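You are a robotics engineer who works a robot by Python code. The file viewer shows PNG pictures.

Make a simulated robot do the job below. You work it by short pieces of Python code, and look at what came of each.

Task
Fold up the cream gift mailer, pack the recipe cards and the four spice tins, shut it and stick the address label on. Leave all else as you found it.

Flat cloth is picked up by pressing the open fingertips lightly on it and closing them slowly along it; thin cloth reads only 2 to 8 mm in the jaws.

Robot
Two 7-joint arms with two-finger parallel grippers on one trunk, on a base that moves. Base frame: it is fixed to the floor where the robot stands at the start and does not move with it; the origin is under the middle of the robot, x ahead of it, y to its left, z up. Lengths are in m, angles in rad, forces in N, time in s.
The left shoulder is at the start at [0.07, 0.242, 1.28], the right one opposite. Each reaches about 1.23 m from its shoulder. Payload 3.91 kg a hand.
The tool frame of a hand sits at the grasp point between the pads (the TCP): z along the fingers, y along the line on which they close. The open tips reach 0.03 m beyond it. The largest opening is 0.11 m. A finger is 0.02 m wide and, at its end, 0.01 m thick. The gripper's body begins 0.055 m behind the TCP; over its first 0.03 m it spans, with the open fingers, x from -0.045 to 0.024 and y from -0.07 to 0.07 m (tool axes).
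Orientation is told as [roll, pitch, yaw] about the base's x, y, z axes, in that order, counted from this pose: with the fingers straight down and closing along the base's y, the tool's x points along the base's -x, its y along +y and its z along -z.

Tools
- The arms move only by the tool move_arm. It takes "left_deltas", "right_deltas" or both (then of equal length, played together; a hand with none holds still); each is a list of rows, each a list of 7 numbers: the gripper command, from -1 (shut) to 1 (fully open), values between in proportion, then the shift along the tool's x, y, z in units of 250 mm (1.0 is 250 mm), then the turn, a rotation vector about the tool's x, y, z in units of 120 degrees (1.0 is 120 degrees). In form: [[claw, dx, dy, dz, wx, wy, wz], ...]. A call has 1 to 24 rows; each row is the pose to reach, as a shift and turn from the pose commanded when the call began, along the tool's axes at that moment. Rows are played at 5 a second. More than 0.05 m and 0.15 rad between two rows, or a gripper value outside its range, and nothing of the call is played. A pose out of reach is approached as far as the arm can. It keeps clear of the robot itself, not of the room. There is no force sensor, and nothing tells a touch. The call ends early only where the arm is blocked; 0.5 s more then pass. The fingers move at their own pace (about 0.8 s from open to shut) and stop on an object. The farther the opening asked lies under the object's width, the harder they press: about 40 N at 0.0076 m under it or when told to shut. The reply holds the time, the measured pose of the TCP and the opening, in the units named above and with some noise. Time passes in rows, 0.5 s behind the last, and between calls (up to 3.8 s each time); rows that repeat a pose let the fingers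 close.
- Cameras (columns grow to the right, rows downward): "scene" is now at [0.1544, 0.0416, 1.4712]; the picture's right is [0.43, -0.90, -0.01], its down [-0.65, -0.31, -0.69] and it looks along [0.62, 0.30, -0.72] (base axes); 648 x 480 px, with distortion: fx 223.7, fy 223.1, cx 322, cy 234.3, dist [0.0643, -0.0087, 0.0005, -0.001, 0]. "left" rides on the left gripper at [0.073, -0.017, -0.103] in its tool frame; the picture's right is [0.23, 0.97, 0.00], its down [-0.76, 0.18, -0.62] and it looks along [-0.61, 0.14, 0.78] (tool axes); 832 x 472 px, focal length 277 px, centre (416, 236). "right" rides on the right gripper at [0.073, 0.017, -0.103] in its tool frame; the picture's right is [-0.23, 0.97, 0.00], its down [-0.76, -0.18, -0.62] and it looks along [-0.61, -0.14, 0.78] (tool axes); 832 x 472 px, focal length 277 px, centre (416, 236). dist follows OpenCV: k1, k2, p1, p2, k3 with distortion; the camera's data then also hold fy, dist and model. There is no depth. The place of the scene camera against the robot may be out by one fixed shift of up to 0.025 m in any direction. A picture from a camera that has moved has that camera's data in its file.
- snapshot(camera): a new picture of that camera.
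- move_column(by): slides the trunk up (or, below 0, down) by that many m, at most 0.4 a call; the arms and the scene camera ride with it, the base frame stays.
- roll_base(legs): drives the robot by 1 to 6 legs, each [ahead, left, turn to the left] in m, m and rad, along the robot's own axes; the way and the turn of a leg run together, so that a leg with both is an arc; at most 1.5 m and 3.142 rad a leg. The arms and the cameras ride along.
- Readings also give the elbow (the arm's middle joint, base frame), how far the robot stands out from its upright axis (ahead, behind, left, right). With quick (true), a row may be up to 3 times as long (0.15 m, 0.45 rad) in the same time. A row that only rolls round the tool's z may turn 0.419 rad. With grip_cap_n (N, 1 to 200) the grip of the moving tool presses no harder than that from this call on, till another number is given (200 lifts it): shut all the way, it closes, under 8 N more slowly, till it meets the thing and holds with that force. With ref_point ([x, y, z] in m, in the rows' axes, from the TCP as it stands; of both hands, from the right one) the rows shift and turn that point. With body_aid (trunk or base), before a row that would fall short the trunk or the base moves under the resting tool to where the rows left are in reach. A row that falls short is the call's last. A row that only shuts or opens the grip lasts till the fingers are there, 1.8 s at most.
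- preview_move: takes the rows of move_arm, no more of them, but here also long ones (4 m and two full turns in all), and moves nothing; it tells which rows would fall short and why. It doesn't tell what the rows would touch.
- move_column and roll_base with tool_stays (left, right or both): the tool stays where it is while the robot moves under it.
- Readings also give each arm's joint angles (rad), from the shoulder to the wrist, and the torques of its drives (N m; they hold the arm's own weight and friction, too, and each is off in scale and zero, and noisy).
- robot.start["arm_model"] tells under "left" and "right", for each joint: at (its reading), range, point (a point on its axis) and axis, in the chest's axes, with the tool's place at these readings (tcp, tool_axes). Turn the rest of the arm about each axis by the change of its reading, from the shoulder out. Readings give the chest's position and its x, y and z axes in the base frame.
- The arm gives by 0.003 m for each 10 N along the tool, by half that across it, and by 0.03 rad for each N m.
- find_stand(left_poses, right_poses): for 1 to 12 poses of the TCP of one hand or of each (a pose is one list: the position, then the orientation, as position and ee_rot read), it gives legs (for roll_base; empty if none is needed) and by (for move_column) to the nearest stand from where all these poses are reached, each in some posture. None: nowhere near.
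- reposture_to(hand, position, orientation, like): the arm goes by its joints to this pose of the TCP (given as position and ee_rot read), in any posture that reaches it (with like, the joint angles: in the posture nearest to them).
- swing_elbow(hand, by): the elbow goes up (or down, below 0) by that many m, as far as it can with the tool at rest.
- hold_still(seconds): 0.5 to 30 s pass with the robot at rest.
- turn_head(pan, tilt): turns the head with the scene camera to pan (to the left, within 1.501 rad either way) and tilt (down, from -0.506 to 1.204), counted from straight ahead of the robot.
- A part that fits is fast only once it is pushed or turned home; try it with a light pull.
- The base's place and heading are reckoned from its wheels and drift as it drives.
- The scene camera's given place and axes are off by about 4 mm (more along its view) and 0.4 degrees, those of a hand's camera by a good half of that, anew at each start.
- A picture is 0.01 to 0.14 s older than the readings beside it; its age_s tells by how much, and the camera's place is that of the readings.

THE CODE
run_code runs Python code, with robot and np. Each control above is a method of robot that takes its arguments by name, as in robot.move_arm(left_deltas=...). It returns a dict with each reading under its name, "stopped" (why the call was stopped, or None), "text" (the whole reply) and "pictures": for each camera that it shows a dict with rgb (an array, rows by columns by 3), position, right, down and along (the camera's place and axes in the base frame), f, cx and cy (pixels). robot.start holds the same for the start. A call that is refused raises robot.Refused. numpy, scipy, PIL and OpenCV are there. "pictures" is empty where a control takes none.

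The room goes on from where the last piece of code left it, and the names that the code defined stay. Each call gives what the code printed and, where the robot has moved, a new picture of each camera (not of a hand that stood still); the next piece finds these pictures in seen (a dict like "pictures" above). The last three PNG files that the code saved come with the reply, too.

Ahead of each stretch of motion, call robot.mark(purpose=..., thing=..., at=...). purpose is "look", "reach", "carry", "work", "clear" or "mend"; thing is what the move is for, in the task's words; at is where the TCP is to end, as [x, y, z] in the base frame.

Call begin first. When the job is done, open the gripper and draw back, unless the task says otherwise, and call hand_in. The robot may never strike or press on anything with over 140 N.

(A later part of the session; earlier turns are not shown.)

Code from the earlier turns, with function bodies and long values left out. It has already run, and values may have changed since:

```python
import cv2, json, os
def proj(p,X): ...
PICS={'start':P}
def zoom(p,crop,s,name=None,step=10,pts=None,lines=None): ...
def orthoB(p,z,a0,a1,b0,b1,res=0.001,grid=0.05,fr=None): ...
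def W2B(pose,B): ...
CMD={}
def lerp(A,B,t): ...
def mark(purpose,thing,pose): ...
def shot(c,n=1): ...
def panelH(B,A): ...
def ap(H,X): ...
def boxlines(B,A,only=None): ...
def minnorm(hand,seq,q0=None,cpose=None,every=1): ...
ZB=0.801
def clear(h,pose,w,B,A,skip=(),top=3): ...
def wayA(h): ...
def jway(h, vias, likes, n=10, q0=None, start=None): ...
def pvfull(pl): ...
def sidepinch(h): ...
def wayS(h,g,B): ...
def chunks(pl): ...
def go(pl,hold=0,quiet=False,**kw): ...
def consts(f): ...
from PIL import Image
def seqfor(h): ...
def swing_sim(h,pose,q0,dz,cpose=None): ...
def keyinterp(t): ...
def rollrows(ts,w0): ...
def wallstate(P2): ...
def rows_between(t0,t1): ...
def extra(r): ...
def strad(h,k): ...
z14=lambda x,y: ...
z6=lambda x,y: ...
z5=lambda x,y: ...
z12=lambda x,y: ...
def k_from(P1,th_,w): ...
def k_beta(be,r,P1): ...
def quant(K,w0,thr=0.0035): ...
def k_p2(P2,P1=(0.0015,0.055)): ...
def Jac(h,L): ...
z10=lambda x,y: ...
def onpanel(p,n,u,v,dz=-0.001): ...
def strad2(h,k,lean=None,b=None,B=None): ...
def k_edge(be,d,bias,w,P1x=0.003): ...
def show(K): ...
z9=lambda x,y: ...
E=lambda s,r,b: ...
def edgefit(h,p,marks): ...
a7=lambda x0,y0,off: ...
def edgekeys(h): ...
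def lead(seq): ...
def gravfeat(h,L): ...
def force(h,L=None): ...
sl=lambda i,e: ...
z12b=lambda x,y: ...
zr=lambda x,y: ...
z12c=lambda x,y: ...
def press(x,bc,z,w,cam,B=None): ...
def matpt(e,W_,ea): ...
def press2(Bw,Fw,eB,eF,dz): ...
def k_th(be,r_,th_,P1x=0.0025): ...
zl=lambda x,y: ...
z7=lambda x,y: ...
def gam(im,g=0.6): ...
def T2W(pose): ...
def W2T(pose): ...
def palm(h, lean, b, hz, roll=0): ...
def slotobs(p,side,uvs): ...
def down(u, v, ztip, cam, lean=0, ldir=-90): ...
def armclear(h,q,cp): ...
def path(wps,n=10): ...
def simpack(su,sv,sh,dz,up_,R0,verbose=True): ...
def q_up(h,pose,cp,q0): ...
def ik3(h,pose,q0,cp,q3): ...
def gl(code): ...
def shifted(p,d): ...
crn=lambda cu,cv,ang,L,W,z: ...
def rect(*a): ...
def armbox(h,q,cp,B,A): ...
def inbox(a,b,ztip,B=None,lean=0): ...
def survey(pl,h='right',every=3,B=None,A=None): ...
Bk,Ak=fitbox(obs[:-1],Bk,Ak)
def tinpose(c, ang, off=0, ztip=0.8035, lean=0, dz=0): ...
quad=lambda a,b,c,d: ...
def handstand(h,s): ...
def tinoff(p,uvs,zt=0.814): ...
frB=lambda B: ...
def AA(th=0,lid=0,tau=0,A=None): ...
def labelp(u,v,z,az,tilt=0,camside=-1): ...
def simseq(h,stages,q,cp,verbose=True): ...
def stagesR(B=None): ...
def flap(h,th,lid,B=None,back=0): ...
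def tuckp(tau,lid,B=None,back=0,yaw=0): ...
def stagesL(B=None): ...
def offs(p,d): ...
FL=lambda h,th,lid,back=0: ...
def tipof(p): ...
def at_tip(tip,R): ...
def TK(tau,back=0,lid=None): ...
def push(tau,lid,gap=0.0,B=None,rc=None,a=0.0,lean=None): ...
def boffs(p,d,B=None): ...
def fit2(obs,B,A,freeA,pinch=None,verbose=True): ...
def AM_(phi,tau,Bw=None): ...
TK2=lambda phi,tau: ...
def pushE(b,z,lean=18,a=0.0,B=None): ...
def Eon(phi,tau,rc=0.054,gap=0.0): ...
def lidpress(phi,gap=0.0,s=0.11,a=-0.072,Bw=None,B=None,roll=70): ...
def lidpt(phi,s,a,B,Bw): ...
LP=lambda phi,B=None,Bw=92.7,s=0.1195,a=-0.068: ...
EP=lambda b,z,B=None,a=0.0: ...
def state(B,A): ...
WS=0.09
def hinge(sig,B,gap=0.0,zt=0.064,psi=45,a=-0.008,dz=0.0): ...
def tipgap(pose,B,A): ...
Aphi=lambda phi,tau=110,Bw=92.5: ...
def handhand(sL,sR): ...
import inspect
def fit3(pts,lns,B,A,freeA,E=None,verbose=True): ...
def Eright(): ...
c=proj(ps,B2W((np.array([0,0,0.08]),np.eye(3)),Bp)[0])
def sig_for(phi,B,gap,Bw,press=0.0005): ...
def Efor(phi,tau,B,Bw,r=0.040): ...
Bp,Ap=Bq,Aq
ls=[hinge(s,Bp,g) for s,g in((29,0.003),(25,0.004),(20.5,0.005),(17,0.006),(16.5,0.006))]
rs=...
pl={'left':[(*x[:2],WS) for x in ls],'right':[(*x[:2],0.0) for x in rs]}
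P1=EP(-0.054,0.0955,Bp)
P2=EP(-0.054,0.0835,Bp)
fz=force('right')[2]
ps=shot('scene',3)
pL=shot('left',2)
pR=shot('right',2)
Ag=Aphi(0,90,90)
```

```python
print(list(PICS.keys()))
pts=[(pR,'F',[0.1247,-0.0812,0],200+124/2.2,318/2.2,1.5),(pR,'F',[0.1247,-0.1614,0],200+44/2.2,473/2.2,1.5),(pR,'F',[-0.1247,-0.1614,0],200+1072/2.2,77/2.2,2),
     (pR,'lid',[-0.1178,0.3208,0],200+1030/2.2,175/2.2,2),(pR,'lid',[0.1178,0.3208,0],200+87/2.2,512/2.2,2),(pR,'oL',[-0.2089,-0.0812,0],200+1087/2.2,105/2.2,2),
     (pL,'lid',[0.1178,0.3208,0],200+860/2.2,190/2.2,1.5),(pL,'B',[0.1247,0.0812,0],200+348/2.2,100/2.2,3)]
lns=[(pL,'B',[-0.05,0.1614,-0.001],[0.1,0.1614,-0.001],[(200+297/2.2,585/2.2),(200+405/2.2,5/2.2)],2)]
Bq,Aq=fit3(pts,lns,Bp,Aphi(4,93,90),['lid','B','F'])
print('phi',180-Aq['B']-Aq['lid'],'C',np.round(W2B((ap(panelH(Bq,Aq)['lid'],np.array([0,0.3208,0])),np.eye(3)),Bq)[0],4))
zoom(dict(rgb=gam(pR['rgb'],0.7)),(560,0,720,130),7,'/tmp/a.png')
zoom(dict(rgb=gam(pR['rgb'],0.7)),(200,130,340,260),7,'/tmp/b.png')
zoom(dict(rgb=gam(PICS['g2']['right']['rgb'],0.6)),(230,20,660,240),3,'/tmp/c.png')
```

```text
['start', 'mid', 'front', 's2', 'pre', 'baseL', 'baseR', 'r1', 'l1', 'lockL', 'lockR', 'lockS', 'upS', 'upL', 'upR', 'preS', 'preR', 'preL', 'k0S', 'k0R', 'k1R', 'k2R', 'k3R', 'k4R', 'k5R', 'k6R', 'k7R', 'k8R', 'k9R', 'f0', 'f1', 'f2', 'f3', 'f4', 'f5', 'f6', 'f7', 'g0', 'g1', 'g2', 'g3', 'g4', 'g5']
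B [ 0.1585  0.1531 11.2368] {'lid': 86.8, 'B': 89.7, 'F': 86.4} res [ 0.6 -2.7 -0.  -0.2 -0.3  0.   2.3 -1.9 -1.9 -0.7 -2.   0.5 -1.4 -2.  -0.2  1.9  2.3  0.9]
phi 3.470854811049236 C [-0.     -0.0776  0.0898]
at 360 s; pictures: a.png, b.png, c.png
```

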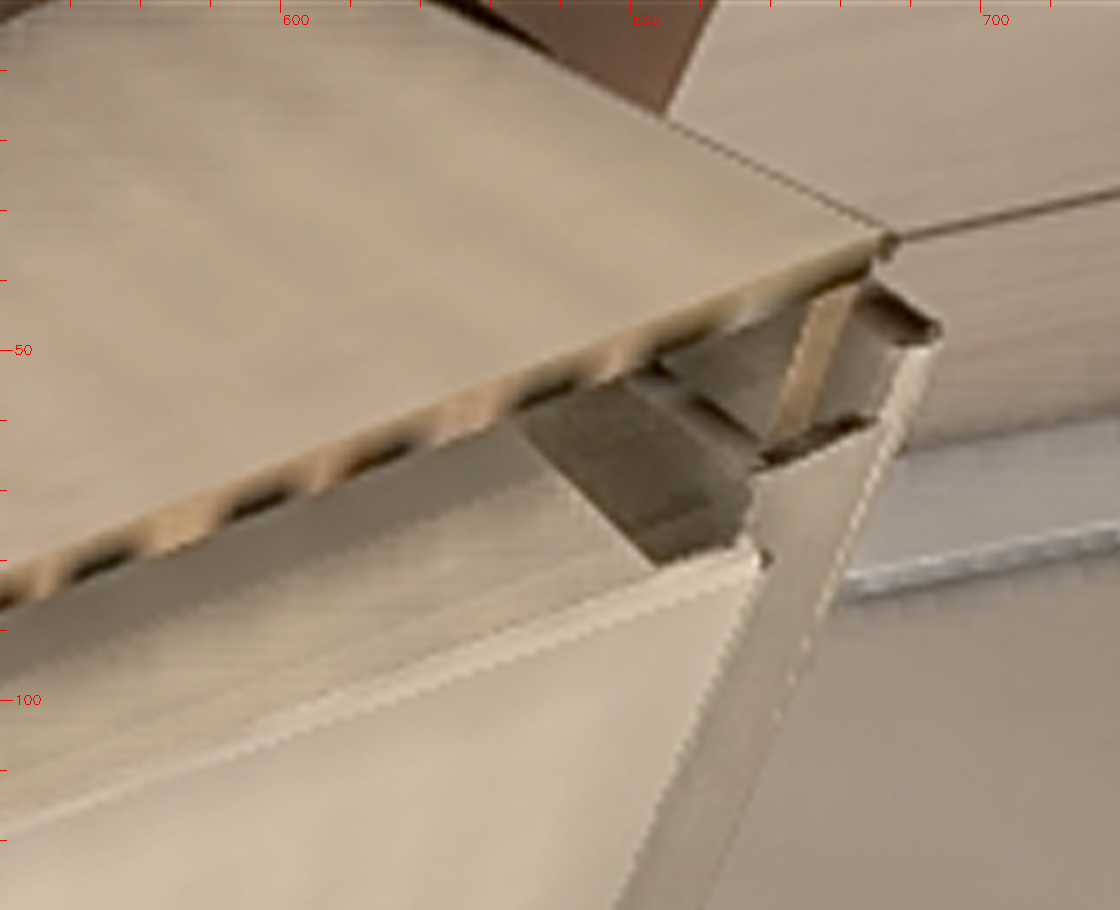

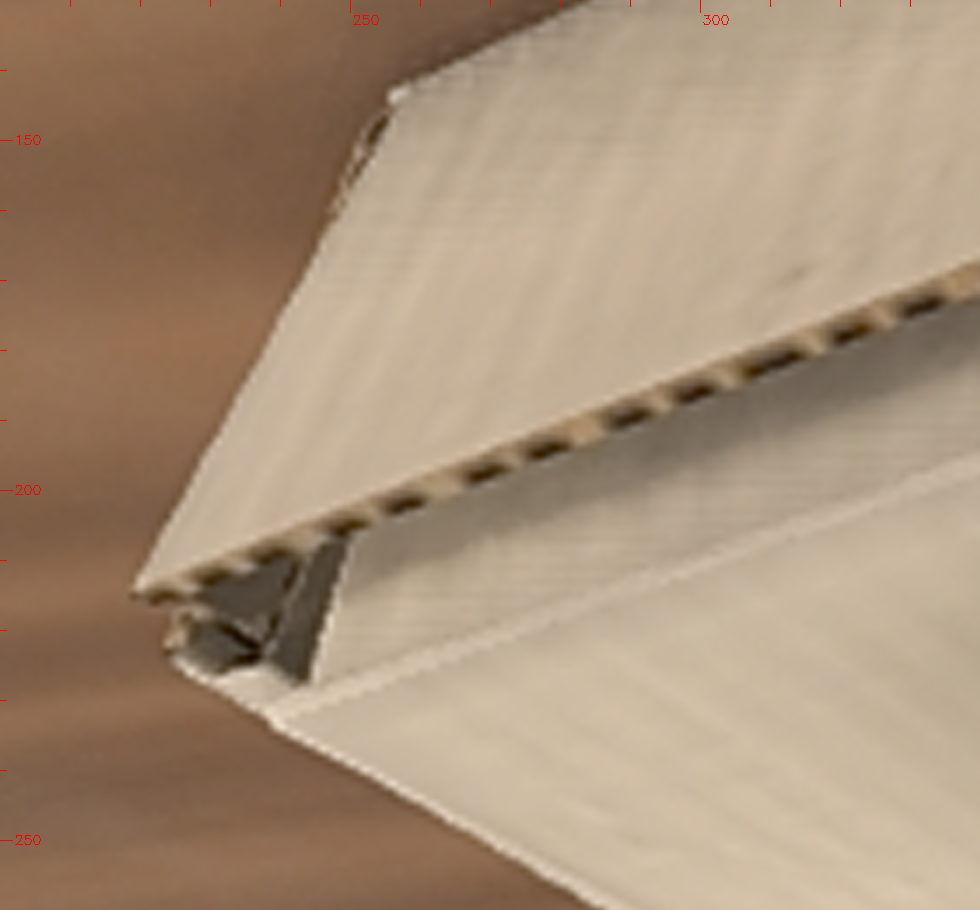

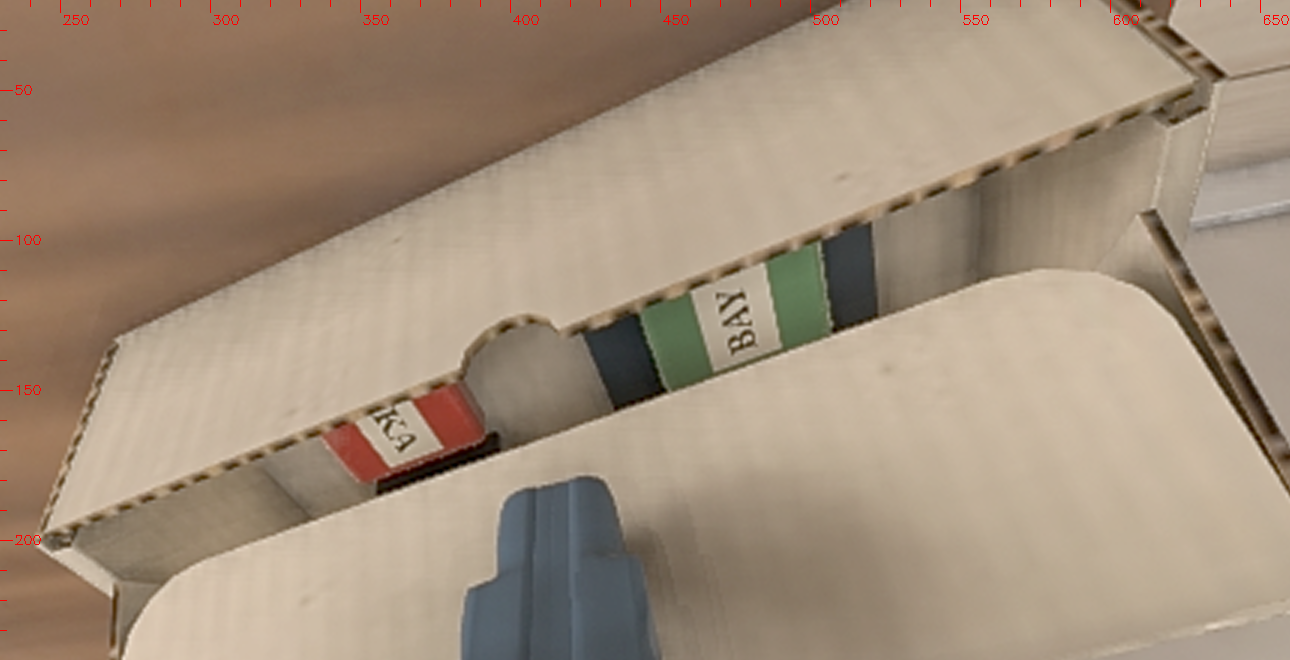

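```python
for k in ('k7R','k8R','k9R','f0','f1','f2','f3'):
    v=PICS[k]; print(k,type(v), list(v.keys()) if isinstance(v,dict) else len(v))
def getp(k,c='right'):
    v=PICS[k]
    if isinstance(v,dict): return v if 'rgb' in v else v.get(c)
    return [x for x in v if x['rgb'].shape[1]==832][-1]
for k,nm in(('k9R','a'),('k8R','b'),('f0','c')):
    p=getp(k); zoom(dict(rgb=gam(p['rgb'],0.7)),(100,0,800,400),1.8,'/tmp/%s.png'%nm)
```

```text
k7R <class 'dict'> ['position', 'right', 'down', 'along', 'f', 'cx', 'cy', 'age_s', 'rgb']
k8R <class 'dict'> ['position', 'right', 'down', 'along', 'f', 'cx', 'cy', 'age_s', 'rgb']
k9R <class 'dict'> ['position', 'right', 'down', 'along', 'f', 'cx', 'cy', 'age_s', 'rgb']
f0 <class 'dict'> ['left', 'right', 'scene']
f1 <class 'dict'> ['left', 'right', 'scene']
f2 <class 'dict'> ['left', 'right', 'scene']
f3 <class 'dict'> ['left', 'right', 'scene']
at 360 s; pictures: a.png, b.png, c.png
```

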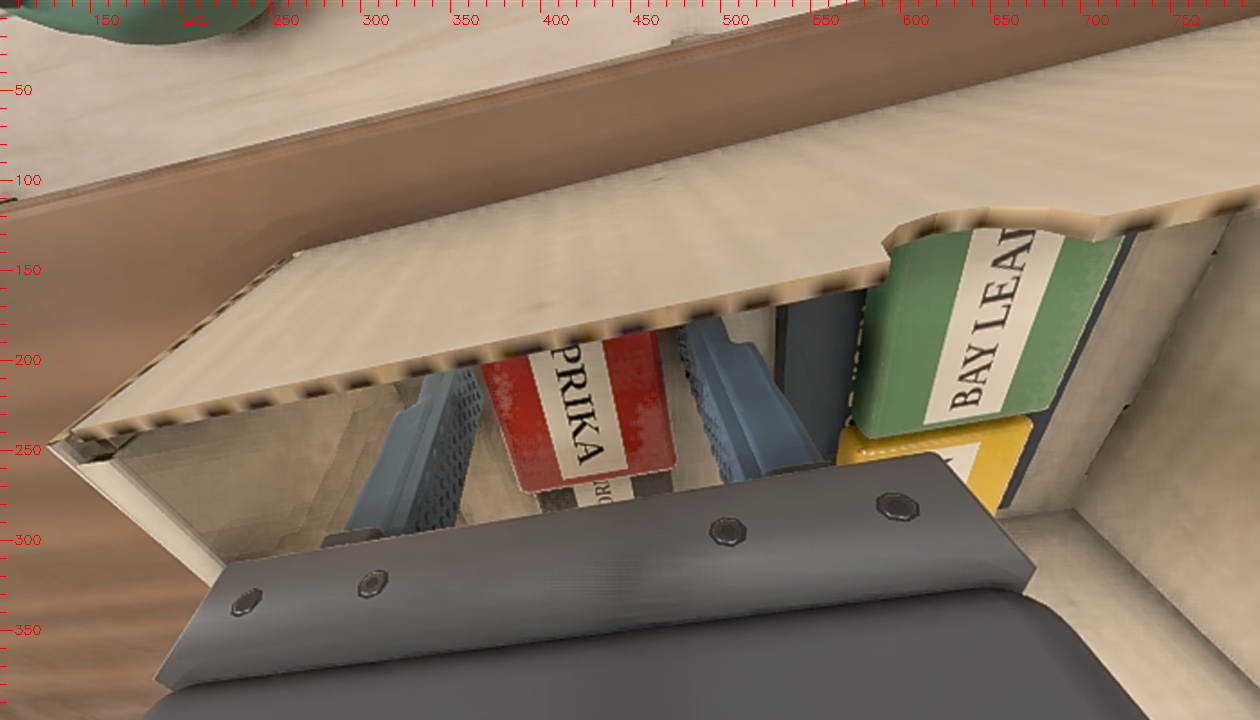

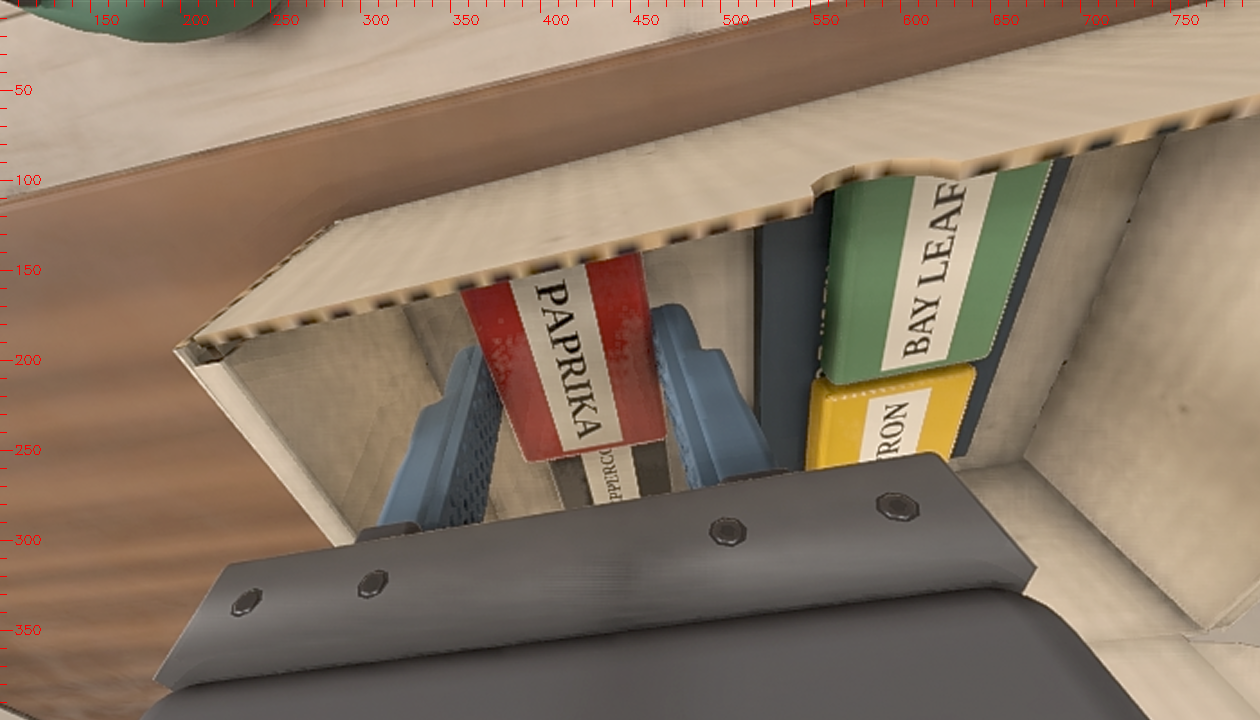

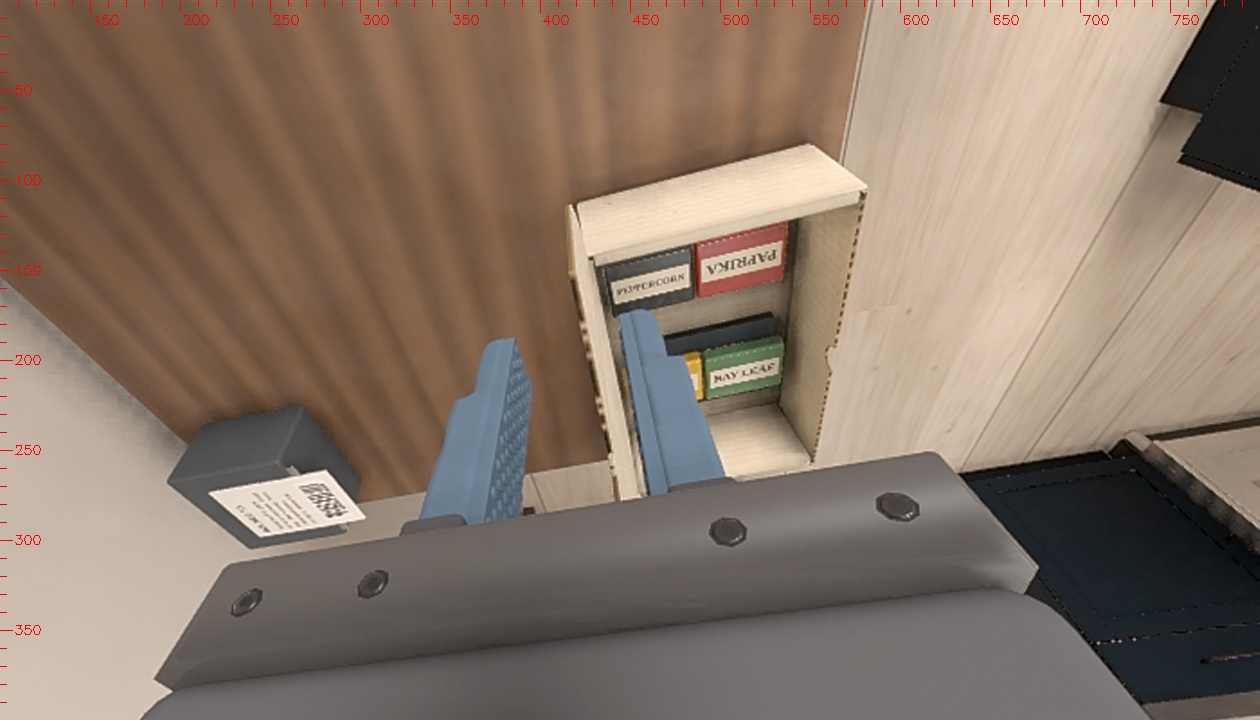

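```python
import types
names=[k for k,v in globals().items() if not k.startswith('_') and not isinstance(v,(types.FunctionType,types.ModuleType,type))]
print(names[-260:])
for k in names:
    v=globals()[k]
    if isinstance(v,tuple) and len(v)==6 and all(np.isscalar(x) for x in v): print(k,np.round(v[:3],4))
```

```text
['Bf', 'SG', 'SN', 'XC', 'KEYS', 'dz', 'c0', 'g', 'a_', 'W', 'BS', 'a2', 'rng', 'GOOD', 't0', 'it', 'zd', 'v1', 'v2', 't', 'B2', 'B3', 'gL', 'gR', 'wR', 'p1', 'sig', 'Bs', 'A90', 'pS', 'pL', 'pR', 'Bc', 'D', 'Q', 'A1', 'KK', 'KA', 'ts', 'RR', 'sg', 'Bw', 'ps', 'OFF', 'A0', 'Af', 'K2', 'K3', 'K4', 'Bq', 'K5', 'K6', 'Hs', 'y', 'BS2', 'LEAN', 'K7', 'n_', 'T', 'Y', 'eL', 'eR', 'SCHED', 'KE', 'GM', 'Ls', 'wj', 'i', 'k0', 'e0', 'P10', 'K8', 'Hb', 'cam', 'Pm', 'BS3', 'Ppre', 'Pov', 'OFFP', 'PS', 'w_', 's2', 'R', 'w', 'SR', 'KR', 'KR2', 'PL0', 'PL1', 'KR3', 'ws', 'Pend', 'Pchk', 'Pan', 'BSL', 'Pup', 'm1', 'm2', 'A2', 'SL', 'KL', 'KL2', 'pRh', 'pSh', 'PendL', 'uv', 'UW', 'VB', 'FLZ', 'Aq', 'hz', 'PR', 'PL', 'rows', 'bb', 'iL', 'iR', 'ims', 'pm', 'p2', 'pf', 'pp', 'STAND', 'cp0', 'qa', 'su', 'sv', 'sh', 'up_', 'P0', 'qs', 'qg', 'q3', 'cp1', 'PK', 'xy', 'PRE', 'core', 'seen_', 'stack', 'data', 'wps', 'P_', 'gl_', 'Bk', 'Ak', 'pP', 'pPs', 'cu', 'cv_', 'ca', 'G0', 'wC', 'PC', 'YC', 'YA', 'GY', 'wt', 'PY', 'KC', 'GK', 'wK', 'PK2', 'SP', 'GC', 'GA', 'GG', 'wG', 'RC', 'RA', 'GR', 'G_', 'PG', 'wOut', 'zt', 'PRd', 'W0', 'S0', 'LAM', 'OV', 'RT', 'cpx', 'FC', 'lid', 'tau', 'preL', 'preR', 'wL', 'wRr', 'only', 'old', 'OF', 'ths', 'LID', 'lids', 'OT', 'a0', 'Rn', 'a1b', 'o_', 'Bl', 'Al', 'Hn', 'Hl', 'sdir', 'OTw', 'RCP', 'PLEAN', 'WAIT', 'b0', 'b1', 'A3', 'YT', 'Bm', 'Am', 'obs2', 'Hi', 'o2', 'd2', 'PHI0', 'TAU0', 'Hn0', 'Hi0', 'flatL', 'NEAR', 'xs', 'A_', 'A4', 'TOUCH', 'nout',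 'l0', 'l3', 'Bo', 'Ao', 'Hs_', 'Ew', 'RL', 'cL', 'RR_', 'A5', 'Bp', 'Ap', 'WS', 'H1', 'nl', 'w1', 'w2', 'lns', 'H2', 'E1', 'E2', 'E3', 'rs', 'ls', 'Ag', 'phi', 'tp', 'l_', 'ph', 'fz']
Bf [ 0.1599  0.0927 -0.4625]
Bq [ 0.1585  0.1531 11.2368]
Bk [0.1744 0.1099 1.2664]
Bl [0.1759 0.1083 2.3413]
Bm [0.1739 0.1143 2.0432]
Bo [0.1679 0.1282 4.9732]
Bp [ 0.1598  0.1552 11.2182]
at 360 s; pictures: none, as the robot has not moved
```

```python
for k in('PK','PC','PY','PK2','PG','PRd','KC','GC','GA','GG','GR','FLZ','SP','YC'):
    try: print(k,np.round(np.array(globals()[k][0] if isinstance(globals()[k],tuple) else globals()[k],float),4).tolist())
    except Exception as e: print(k,str(globals()[k])[:200])
p=PICS['f0']['right']; zoom(dict(rgb=gam(p['rgb'],0.8)),(400,90,600,280),6,'/tmp/a.png')
p=PICS['f1']['right']; Image.fromarray(gam(p['rgb'],0.8)).save('/tmp/b.png')
ims=[cv2.resize(gam(PICS[k]['rgb'],0.8),None,fx=0.8,fy=0.8) for k in('k0R','k1R','k2R','k3R','k4R','k5R')]
Image.fromarray(np.vstack([np.hstack(ims[i:i+2]) for i in(0,2,4)])).save('/tmp/c.png')
```

```text
54], [1.5965, 0.4671, 0.9444], [1.5969, 0.4657, 0.9534], [1.5972, 0.4642, 0.9624], [1.5975, 0.4627, 0.9714], [1.5979, 0.4613, 0.9805], [1.5982, 0.4598, 0.9895], [1.5985, 0.4584, 0.9985], [1.5989, 0.4569, 1.0075], [1.5992, 0.4554, 1.0166], [1.5995, 0.454, 1.0256], [1.5999, 0.4525, 1.0346], [1.6002, 0.451, 1.0436], [1.6005, 0.4496, 1.0527], [1.6009, 0.4481, 1.0617], [1.6005, 0.4927, 0.8], [1.6009, 0.4913, 0.809], [1.6012, 0.4898, 0.818], [1.6015, 0.4883, 0.8271], [1.6019, 0.4869, 0.8361], [1.6022, 0.4854, 0.8451], [1.6025, 0.484, 0.8541], [1.6029, 0.4825, 0.8631], [1.6032, 0.481, 0.8722], [1.6035, 0.4796, 0.8812], [1.6039, 0.4781, 0.8902], [1.6042, 0.4766, 0.8992], [1.6045, 0.4752, 0.9083], [1.6049, 0.4737, 0.9173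], [1.6052, 0.4723, 0.9263], [1.6055, 0.4708, 0.9353], [1.6059, 0.4693, 0.9443], [1.6062, 0.4679, 0.9534], [1.6065, 0.4664, 0.9624], [1.6068, 0.465, 0.9714], [1.6072, 0.4635, 0.9804], [1.6075, 0.462, 0.9894], [1.6078, 0.4606, 0.9985], [1.6082, 0.4591, 1.0075], [1.6085, 0.4576, 1.0165], [1.6088, 0.4562, 1.0255], [1.6092, 0.4547, 1.0346], [1.6095, 0.4533, 1.0436], [1.6098, 0.4518, 1.0526], [1.6102, 0.4503, 1.0616], [1.6099, 0.4949, 0.8], [1.6102, 0.4934, 0.809], [1.6105, 0.492, 0.818], [1.6109, 0.4905, 0.8271], [1.6112, 0.4891, 0.8361], [1.6115, 0.4876, 0.8451], [1.6119, 0.4861, 0.8541], [1.6122, 0.4847, 0.8631], [1.6125, 0.4832, 0.8722], [1.6128, 0.4818, 0.8812], [1.6132, 0.4803, 0.8902], [1.6135, 0.4788, 0.8992], [1.6138, 0.4774, 0.9082], [1.6142, 0.4759, 0.9172], [1.6145, 0.4745, 0.9263], [1.6148, 0.473, 0.9353], [1.6152, 0.4715, 0.9443], [1.6155, 0.4701, 0.9533], [1.6158, 0.4686, 0.9623], [1.6162, 0.4672, 0.9714], [1.6165, 0.4657, 0.9804], [1.6168, 0.4642, 0.9894], [1.6172, 0.4628, 0.9984], [1.6175, 0.4613, 1.0074], [1.6178, 0.4599, 1.0165], [1.6181, 0.4584, 1.0255], [1.6185, 0.4569, 1.0345], [1.6188, 0.4555, 1.0435], [1.6191, 0.454, 1.0525], [1.6195, 0.4526, 1.0615], [1.6192, 0.4971, 0.8], [1.6195, 0.4956, 0.809], [1.6199, 0.4942, 0.818], [1.6202, 0.4927, 0.827], [1.6205, 0.4913, 0.8361], [1.6209, 0.4898, 0.8451], [1.6212, 0.4883, 0.8541], [1.6215, 0.4869, 0.8631], [1.6218, 0.4854, 0.8721], [1.6222, 0.484, 0.8811], [1.6225, 0.4825, 0.8902], [1.6228, 0.481, 0.8992], [1.6232, 0.4796, 0.9082], [1.6235, 0.4781, 0.9172], [1.6238, 0.4767, 0.9262], [1.6242, 0.4752, 0.9352], [1.6245, 0.4737, 0.9443], [1.6248, 0.4723, 0.9533], [1.6251, 0.4708, 0.9623], [1.6255, 0.4694, 0.9713], [1.6258, 0.4679, 0.9803], [1.6261, 0.4665, 0.9893], [1.6265, 0.465, 0.9984], [1.6268, 0.4635, 1.0074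], [1.6271, 0.4621, 1.0164], [1.6275, 0.4606, 1.0254], [1.6278, 0.4592, 1.0344], [1.6281, 0.4577, 1.0434], [1.6284, 0.4562, 1.0525], [1.6288, 0.4548, 1.0615], [1.6285, 0.4993, 0.8], [1.6289, 0.4978, 0.809], [1.6292, 0.4964, 0.818], [1.6295, 0.4949, 0.827], [1.6298, 0.4934, 0.8361], [1.6302, 0.492, 0.8451], [1.6305, 0.4905, 0.8541], [1.6308, 0.4891, 0.8631], [1.6312, 0.4876, 0.8721], [1.6315, 0.4862, 0.8811], [1.6318, 0.4847, 0.8901], [1.6322, 0.4832, 0.8992], [1.6325, 0.4818, 0.9082], [1.6328, 0.4803, 0.9172], [1.6331, 0.4789, 0.9262], [1.6335, 0.4774, 0.9352], [1.6338, 0.476, 0.9442], [1.6341, 0.4745, 0.9532], [1.6345, 0.473, 0.9623], [1.6348, 0.4716, 0.9713], [1.6351, 0.4701, 0.9803], [1.6354, 0.4687, 0.9893], [1.6358, 0.4672, 0.9983], [1.6361, 0.4658, 1.0073], [1.6364, 0.4643, 1.0163], [1.6368, 0.4628, 1.0254], [1.6371, 0.4614, 1.0344], [1.6374, 0.4599, 1.0434], [1.6377, 0.4585, 1.0524], [1.6381, 0.457, 1.0614], [1.6379, 0.5015, 0.8], [1.6382, 0.5, 0.809], [1.6385, 0.4985, 0.818], [1.6388, 0.4971, 0.827], [1.6392, 0.4956, 0.836], [1.6395, 0.4942, 0.8451], [1.6398, 0.4927, 0.8541], [1.6402, 0.4913, 0.8631], [1.6405, 0.4898, 0.8721], [1.6408, 0.4884, 0.8811], [1.6411, 0.4869, 0.8901], [1.6415, 0.4854, 0.8991], [1.6418, 0.484, 0.9081], [1.6421, 0.4825, 0.9172], [1.6425, 0.4811, 0.9262], [1.6428, 0.4796, 0.9352], [1.6431, 0.4782, 0.9442], [1.6434, 0.4767, 0.9532], [1.6438, 0.4752, 0.9622], [1.6441, 0.4738, 0.9712], [1.6444, 0.4723, 0.9802], [1.6448, 0.4709, 0.9892], [1.6451, 0.4694, 0.9983], [1.6454, 0.468, 1.0073], [1.6457, 0.4665, 1.0163], [1.6461, 0.4651, 1.0253], [1.6464, 0.4636, 1.0343], [1.6467, 0.4621, 1.0433], [1.6471, 0.4607, 1.0523], [1.6474, 0.4592, 1.0613], [1.6472, 0.5036, 0.8], [1.6475, 0.5022, 0.809], [1.6479, 0.5007, 0.818], [1.6482, 0.4993, 0.827], [1.6485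, 0.4978, 0.836], [1.6488, 0.4964, 0.845], [1.6492, 0.4949, 0.8541], [1.6495, 0.4935, 0.8631], [1.6498, 0.492, 0.8721], [1.6501, 0.4905, 0.8811], [1.6505, 0.4891, 0.8901], [1.6508, 0.4876, 0.8991], [1.6511, 0.4862, 0.9081], [1.6514, 0.4847, 0.9171], [1.6518, 0.4833, 0.9261], [1.6521, 0.4818, 0.9351], [1.6524, 0.4804, 0.9442], [1.6528, 0.4789, 0.9532], [1.6531, 0.4775, 0.9622], [1.6534, 0.476, 0.9712], [1.6537, 0.4745, 0.9802], [1.6541, 0.4731, 0.9892], [1.6544, 0.4716, 0.9982], [1.6547, 0.4702, 1.0072], [1.655, 0.4687, 1.0162], [1.6554, 0.4673, 1.0252], [1.6557, 0.4658, 1.0342], [1.656, 0.4644, 1.0433], [1.6564, 0.4629, 1.0523], [1.6567, 0.4615, 1.0613], [1.6565, 0.5058, 0.8], [1.6569, 0.5044, 0.809], [1.6572, 0.5029, 0.818], [1.6575, 0.5015, 0.827], [1.6578, 0.5, 0.836], [1.6582, 0.4986, 0.845], [1.6585, 0.4971, 0.854], [1.6588, 0.4956, 0.863], [1.6591, 0.4942, 0.8721], [1.6595, 0.4927, 0.8811], [1.6598, 0.4913, 0.8901], [1.6601, 0.4898, 0.8991], [1.6604, 0.4884, 0.9081], [1.6608, 0.4869, 0.9171], [1.6611, 0.4855, 0.9261], [1.6614, 0.484, 0.9351], [1.6617, 0.4826, 0.9441], [1.6621, 0.4811, 0.9531], [1.6624, 0.4797, 0.9621], [1.6627, 0.4782, 0.9711], [1.663, 0.4768, 0.9801], [1.6634, 0.4753, 0.9891], [1.6637, 0.4739, 0.9982], [1.664, 0.4724, 1.0072], [1.6644, 0.4709, 1.0162], [1.6647, 0.4695, 1.0252], [1.665, 0.468, 1.0342], [1.6653, 0.4666, 1.0432], [1.6657, 0.4651, 1.0522], [1.666, 0.4637, 1.0612], [1.6659, 0.508, 0.8], [1.6662, 0.5065, 0.809], [1.6665, 0.5051, 0.818], [1.6668, 0.5036, 0.827], [1.6672, 0.5022, 0.836], [1.6675, 0.5007, 0.845], [1.6678, 0.4993, 0.854], [1.6681, 0.4978, 0.863], [1.6685, 0.4964, 0.872], [1.6688, 0.4949, 0.881], [1.6691, 0.4935, 0.89], [1.6694, 0.492, 0.8991], [1.6698, 0.4906, 0.9081], [1.6701, 0.4891, 0.9171], [1.6704, 0.4877, 0.9261], [1.6707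, 0.4862, 0.9351], [1.6711, 0.4848, 0.9441], [1.6714, 0.4833, 0.9531], [1.6717, 0.4819, 0.9621], [1.672, 0.4804, 0.9711], [1.6724, 0.479, 0.9801], [1.6727, 0.4775, 0.9891], [1.673, 0.4761, 0.9981], [1.6733, 0.4746, 1.0071], [1.6737, 0.4732, 1.0161], [1.674, 0.4717, 1.0251], [1.6743, 0.4703, 1.0341], [1.6746, 0.4688, 1.0431], [1.675, 0.4674, 1.0521], [1.6753, 0.4659, 1.0611], [1.6752, 0.5102, 0.8], [1.6755, 0.5087, 0.809], [1.6758, 0.5073, 0.818], [1.6762, 0.5058, 0.827], [1.6765, 0.5044, 0.836], [1.6768, 0.5029, 0.845], [1.6771, 0.5015, 0.854], [1.6775, 0.5, 0.863], [1.6778, 0.4986, 0.872], [1.6781, 0.4971, 0.881], [1.6784, 0.4957, 0.89], [1.6788, 0.4942, 0.899], [1.6791, 0.4928, 0.908], [1.6794, 0.4913, 0.917], [1.6797, 0.4899, 0.926], [1.6801, 0.4884, 0.935], [1.6804, 0.487, 0.944], [1.6807, 0.4855, 0.953], [1.681, 0.4841, 0.962], [1.6813, 0.4826, 0.971], [1.6817, 0.4812, 0.98], [1.682, 0.4797, 0.989], [1.6823, 0.4783, 0.9981], [1.6826, 0.4768, 1.0071], [1.683, 0.4754, 1.0161], [1.6833, 0.4739, 1.0251], [1.6836, 0.4725, 1.0341], [1.6839, 0.471, 1.0431], [1.6843, 0.4696, 1.0521], [1.6846, 0.4681, 1.0611], [1.6845, 0.5124, 0.8], [1.6848, 0.5109, 0.809], [1.6852, 0.5095, 0.818], [1.6855, 0.508, 0.827], [1.6858, 0.5066, 0.836], [1.6861, 0.5051, 0.845], [1.6865, 0.5037, 0.854], [1.6868, 0.5022, 0.863], [1.6871, 0.5008, 0.872], [1.6874, 0.4993, 0.881], [1.6878, 0.4979, 0.89], [1.6881, 0.4964, 0.899], [1.6884, 0.495, 0.908], [1.6887, 0.4935, 0.917], [1.689, 0.4921, 0.926], [1.6894, 0.4906, 0.935], [1.6897, 0.4892, 0.944], [1.69, 0.4877, 0.953], [1.6903, 0.4863, 0.962], [1.6907, 0.4848, 0.971], [1.691, 0.4834, 0.98], [1.6913, 0.4819, 0.989], [1.6916, 0.4805, 0.998], [1.692, 0.479, 1.007], [1.6923, 0.4776, 1.016], [1.6926, 0.4761, 1.025], [1.6929, 0.4747, 1.034], [1.6932, 0.4732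, 1.043], [1.6936, 0.4718, 1.052], [1.6939, 0.4703, 1.061]]
YC 0.618
at 360 s; pictures: a.png, b.png, c.png
```

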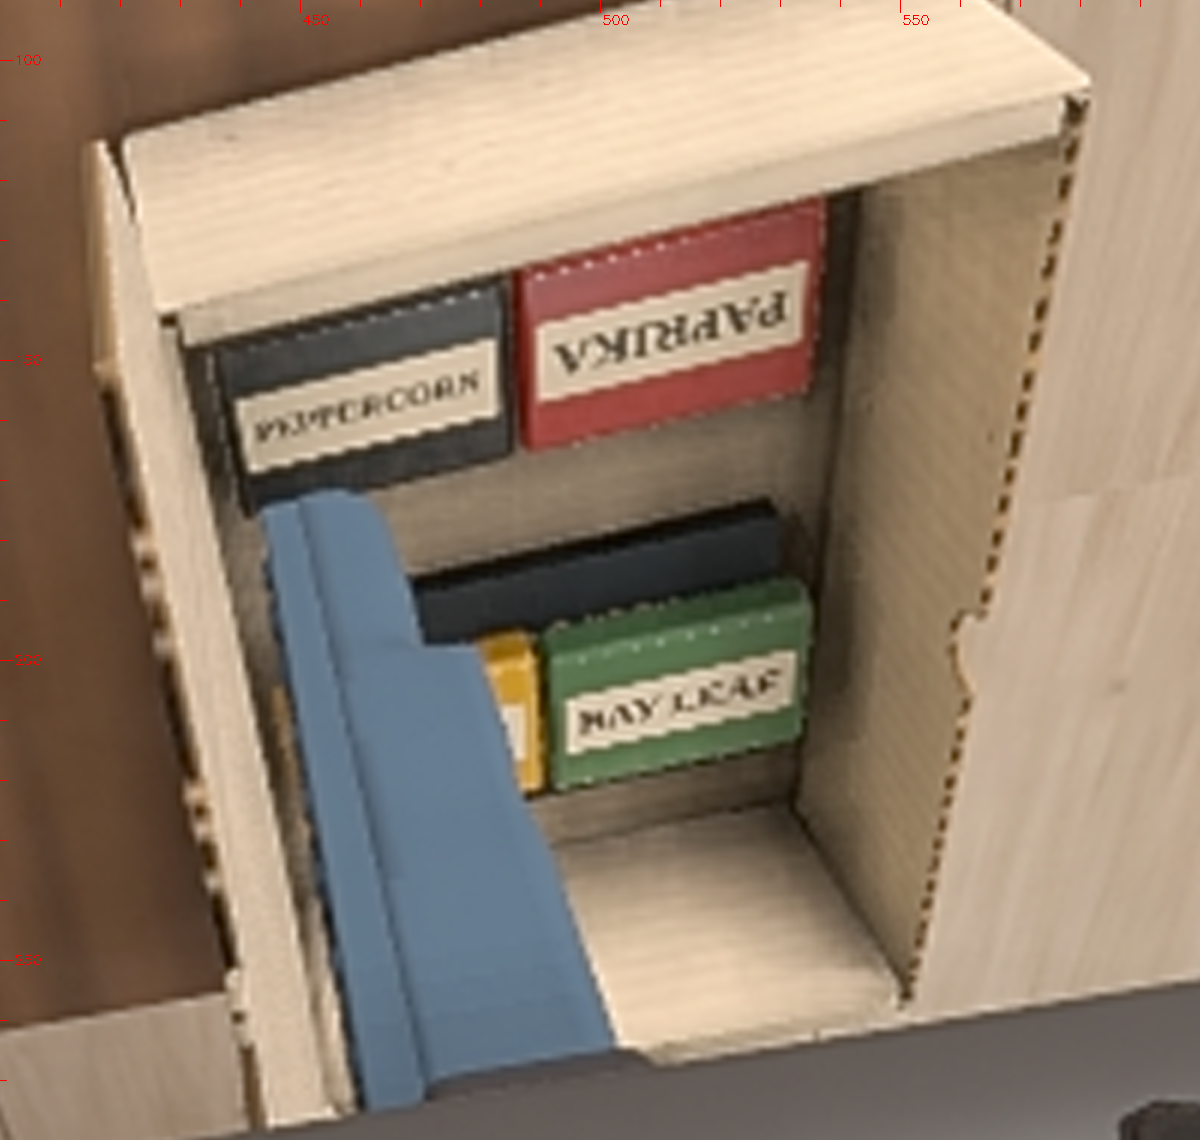

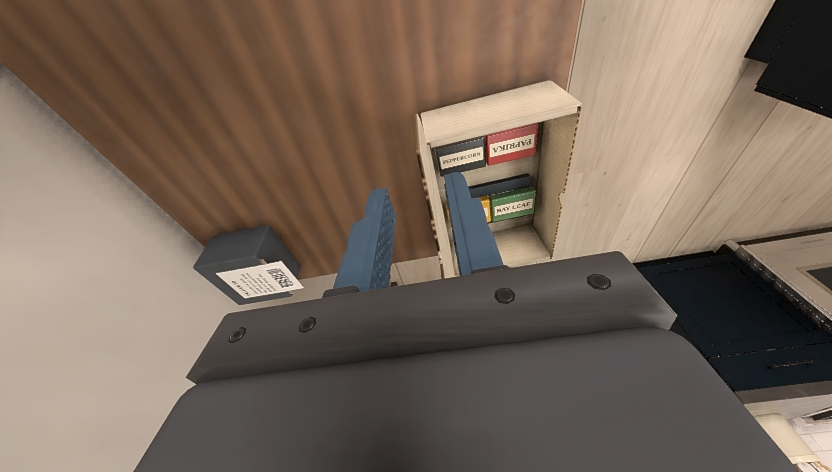

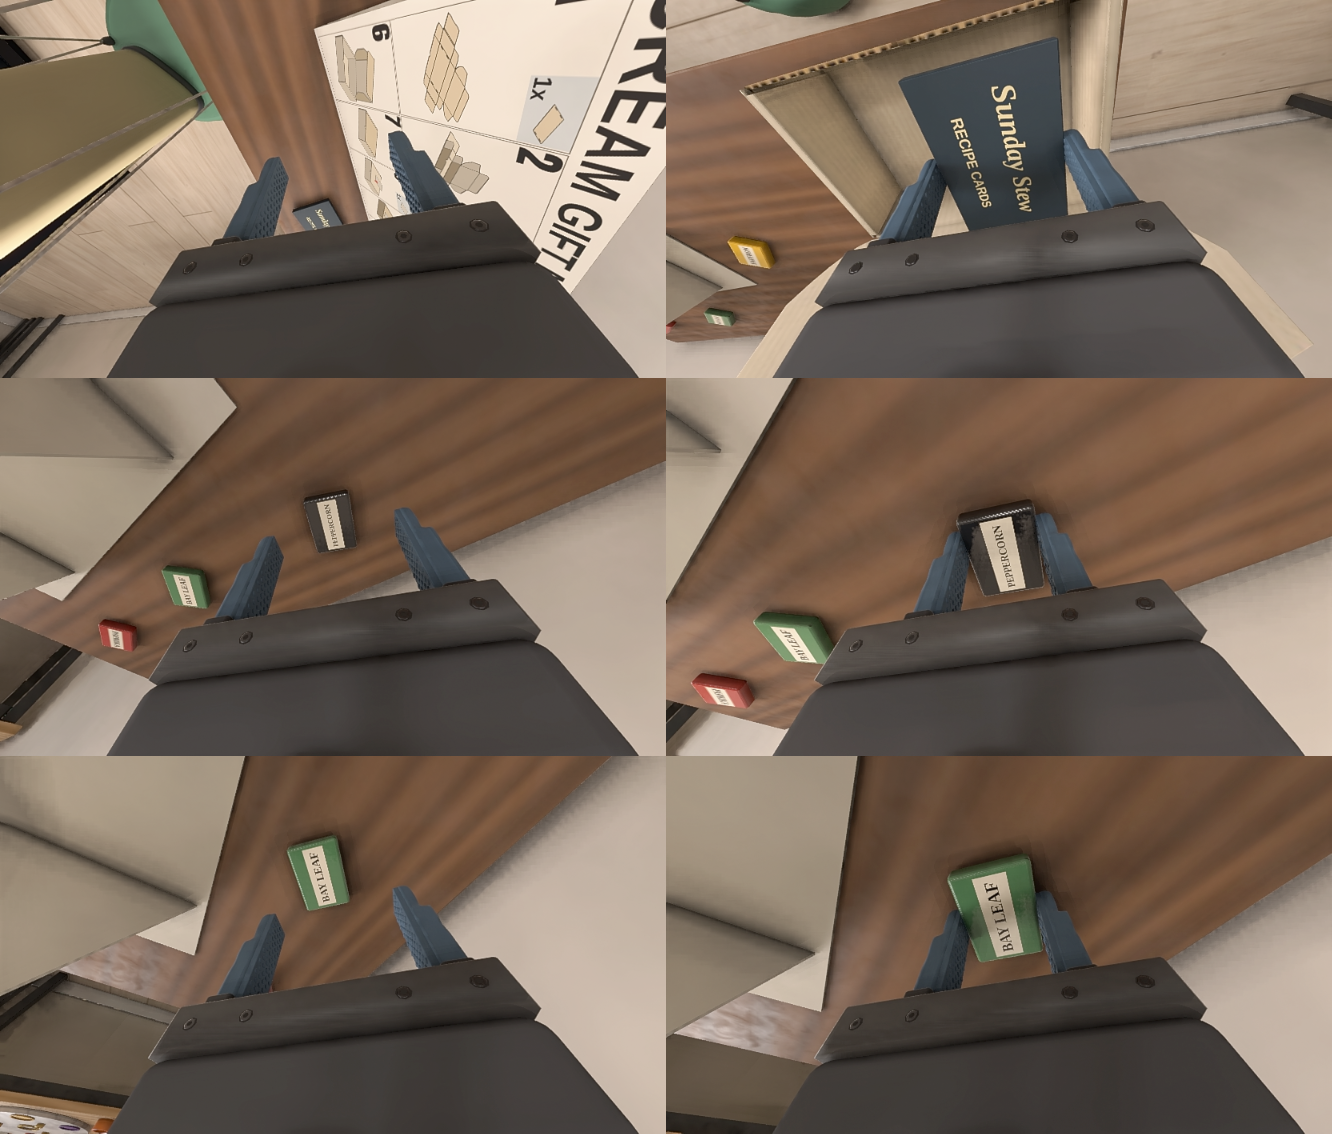

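```python
lns2=lns+[(pR,'tuck',[-0.1129,0.325,-0.001],[-0.1129,0.36,-0.001],[(653.6,80.3),(633.6,60.7)],0.7),(pR,'tuck',[0.1129,0.325,-0.001],[0.1129,0.36,-0.001],[(244.6,227.4),(250,207.1)],0.7)]
Bq,Aq=fit3(pts,lns2,Bq,Aq,['lid','B','F','tuck'])
def tipB(B,A): return np.round(W2B((ap(panelH(B,A)['tuck'],np.array([0,0.395,0])),np.eye(3)),B)[0],4)
print(tipB(Bq,Aq))
# direction only: slope of the side edges for several tuck angles
for tau in(85,90,95,100,105,110):
    Hs=panelH(Bq,dict(Aq,tuck=tau)); o=[]
    for sx in(-1,1):
        u=proj(pR,ap(Hs['tuck'],np.array([[sx*0.1129,0.323,-0.001],[sx*0.1129,0.345,-0.001]]))); d=u[1]-u[0]; o.append(round(np.degrees(np.arctan2(d[1],d[0])),1))
    print(tau,o,tipB(Bq,dict(Aq,tuck=tau)))
print('seen',np.degrees(np.arctan2(60.7-80.3,633.6-653.6)),np.degrees(np.arctan2(207.1-227.4,250-244.6)))
p4=PICS['g4']['right']
zoom(dict(rgb=gam(p4['rgb'],0.7)),(560,0,720,130),7,'/tmp/a.png')
zoom(dict(rgb=gam(p4['rgb'],0.7)),(200,130,340,260),7,'/tmp/b.png')
pR5=shot('right',8); zoom(dict(rgb=gam(pR5['rgb'],0.6)),(330,80,500,200),7,'/tmp/c.png')
```

```text
B [ 0.1587  0.153  11.2243] {'lid': 88.0, 'B': 88.5, 'F': 86.4, 'tuck': 94.3} res [ 0.4 -2.7 -0.2 -0.2 -0.5  0.1  1.3  0.1 -0.9 -0.  -2.2  0.5 -2.3 -2.7 -0.1  1.8  4.1  2.4 -1.6  0.1  2.  -0.4]
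[ 0.     -0.0748  0.0156]
85 [np.float64(-127.8), np.float64(-80.8)] [ 0.     -0.0868  0.0164]
90 [np.float64(-133.1), np.float64(-75.4)] [ 0.     -0.0803  0.0157]
95 [np.float64(-138.9), np.float64(-69.7)] [-0.     -0.0739  0.0156]
100 [np.float64(-145.2), np.float64(-63.8)] [-0.     -0.0674  0.0161]
105 [np.float64(-152.1), np.float64(-57.7)] [-0.     -0.061   0.0171]
110 [np.float64(-159.5), np.float64(-51.4)] [-0.     -0.0547  0.0187]
seen -135.57872556560778 -75.10372282329095
at 360 s; pictures: a.png, b.png, c.png
```

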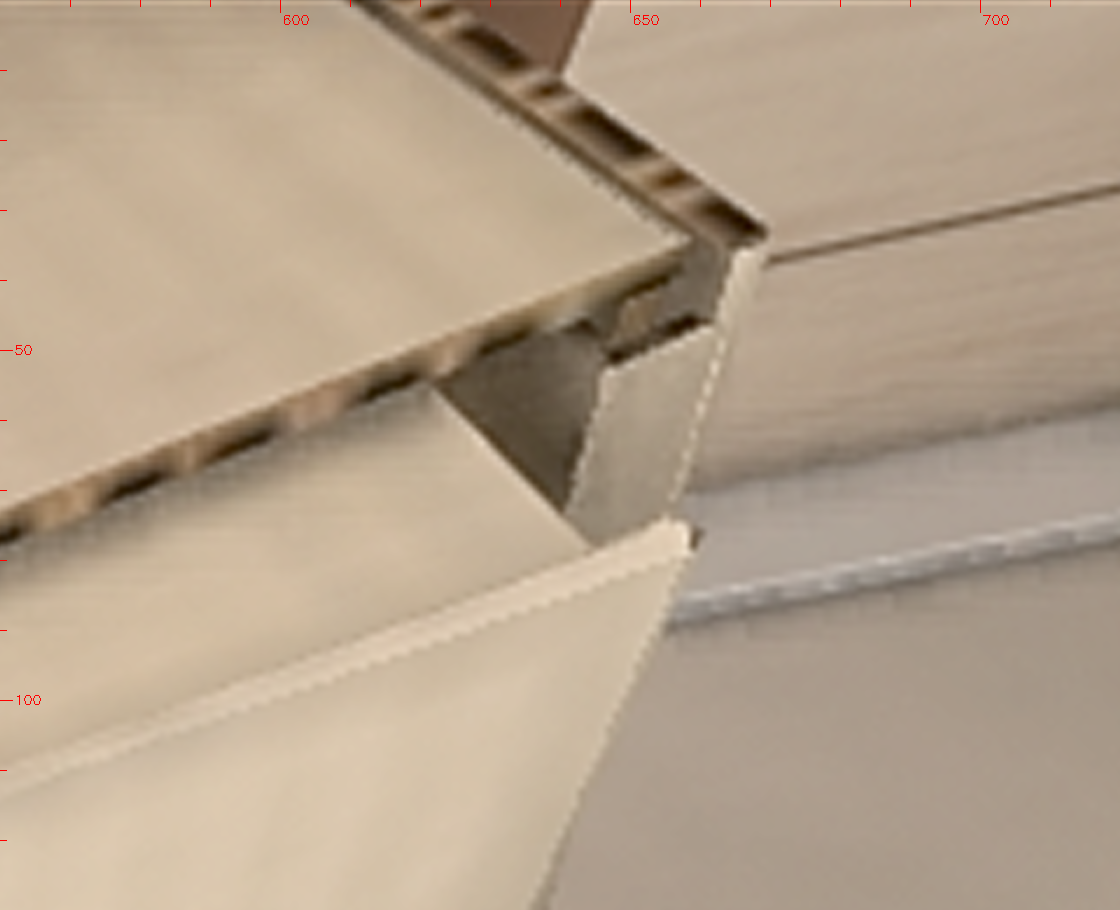

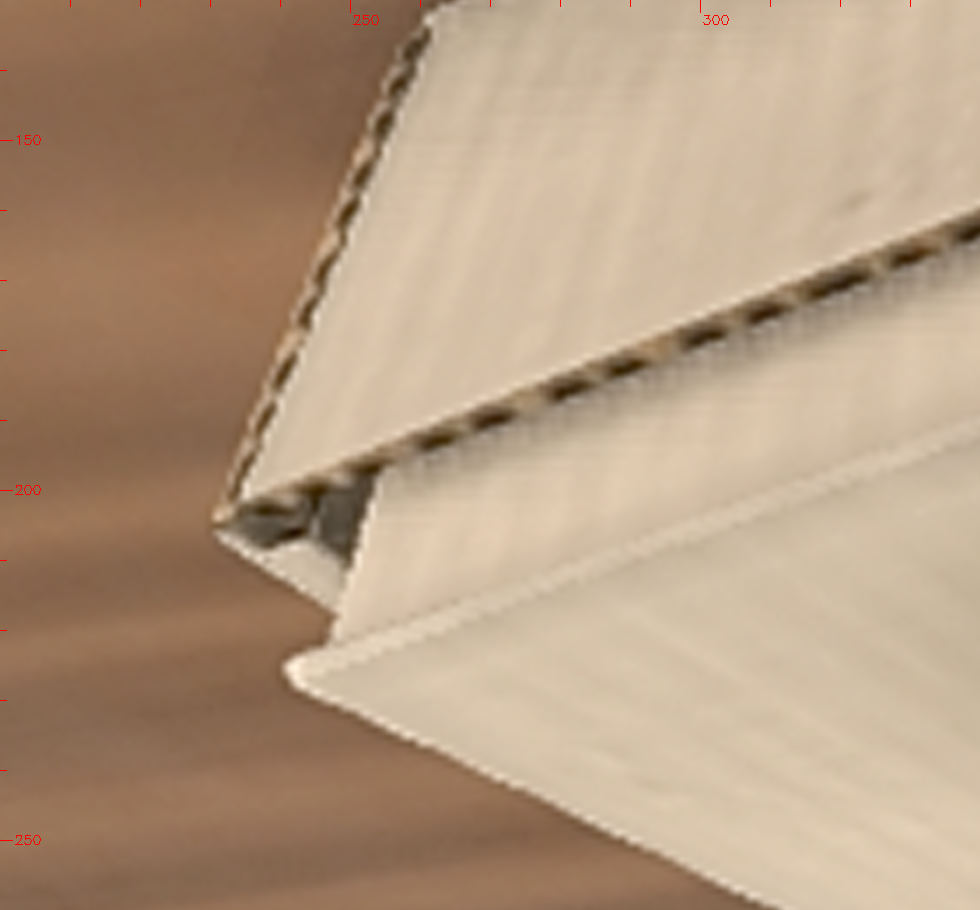

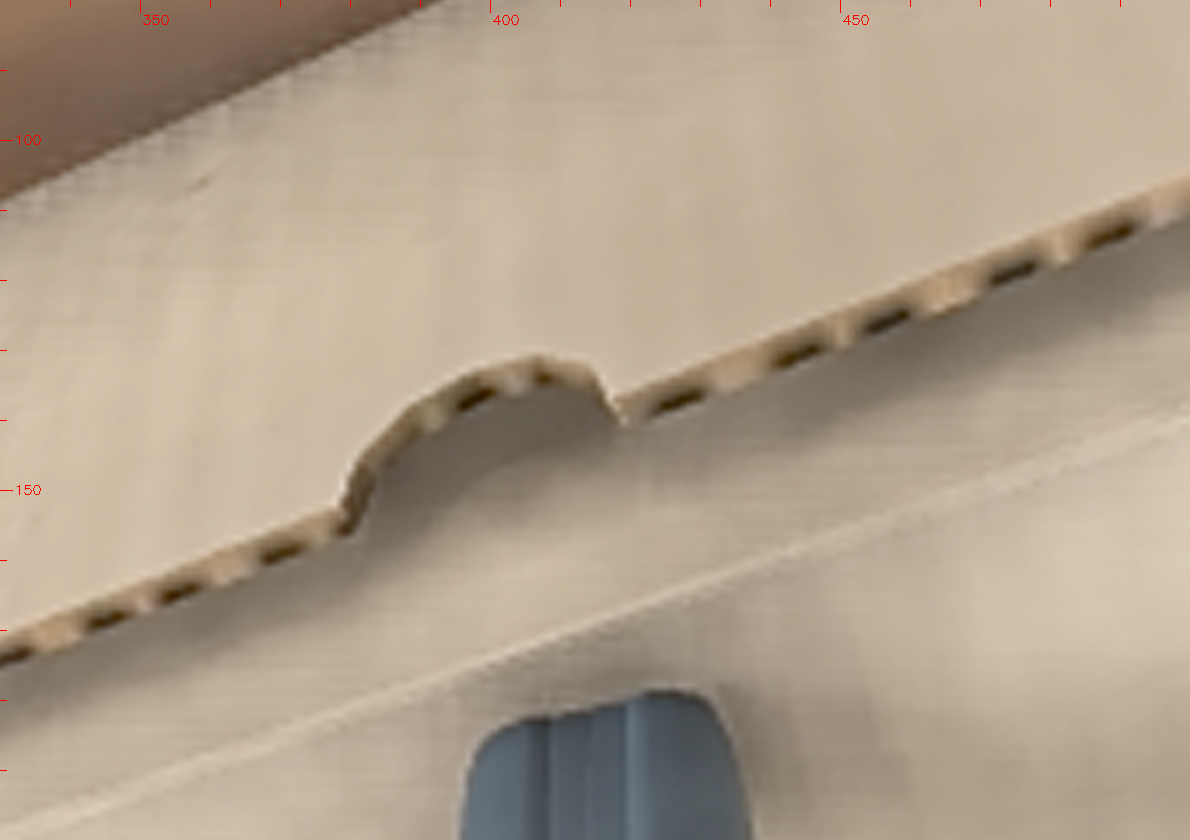

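```python
p2=PICS['g2']['right']; pf0=PICS['f0']['right']
Bg2=(0.1598,0.1552,11.22,0,0,0)
# box pose in f0
ptsf=[(pf0,'oR',[0.2089,-0.0812,0],400+1090/6,90+85/6,1),(pf0,'oR',[0.2089,0.0812,0],400+165/6,90+315/6,1),(pf0,'base',[-0.119,-0.080,0.001],400+793/6,90+805/6,1.5),(pf0,'F',[-0.119,-0.1614,0],400+905/6,90+1005/6,1.5)]
Bf0,_=fit3(ptsf,[],Bk,dict(Ap,F=89.3),[])
rowsI=[]
for z in(0.021,0.034):
    rowsI.append(np.hstack([gam(orthoB(p_,ZB+z,-0.13,0.13,-0.09,0.09,res=0.0004,grid=0.02,fr=frB(B_)),0.7) for p_,B_ in((pf0,Bf0),(p2,Bg2))]))
Image.fromarray(np.vstack(rowsI)).save('/tmp/a.png')
```

```text
B [0.1726 0.11   0.5656] {} res [-0.4  1.3  0.1 -0.8  0.4 -0.7  0.2 -1.7]
at 360 s; pictures: a.png
```

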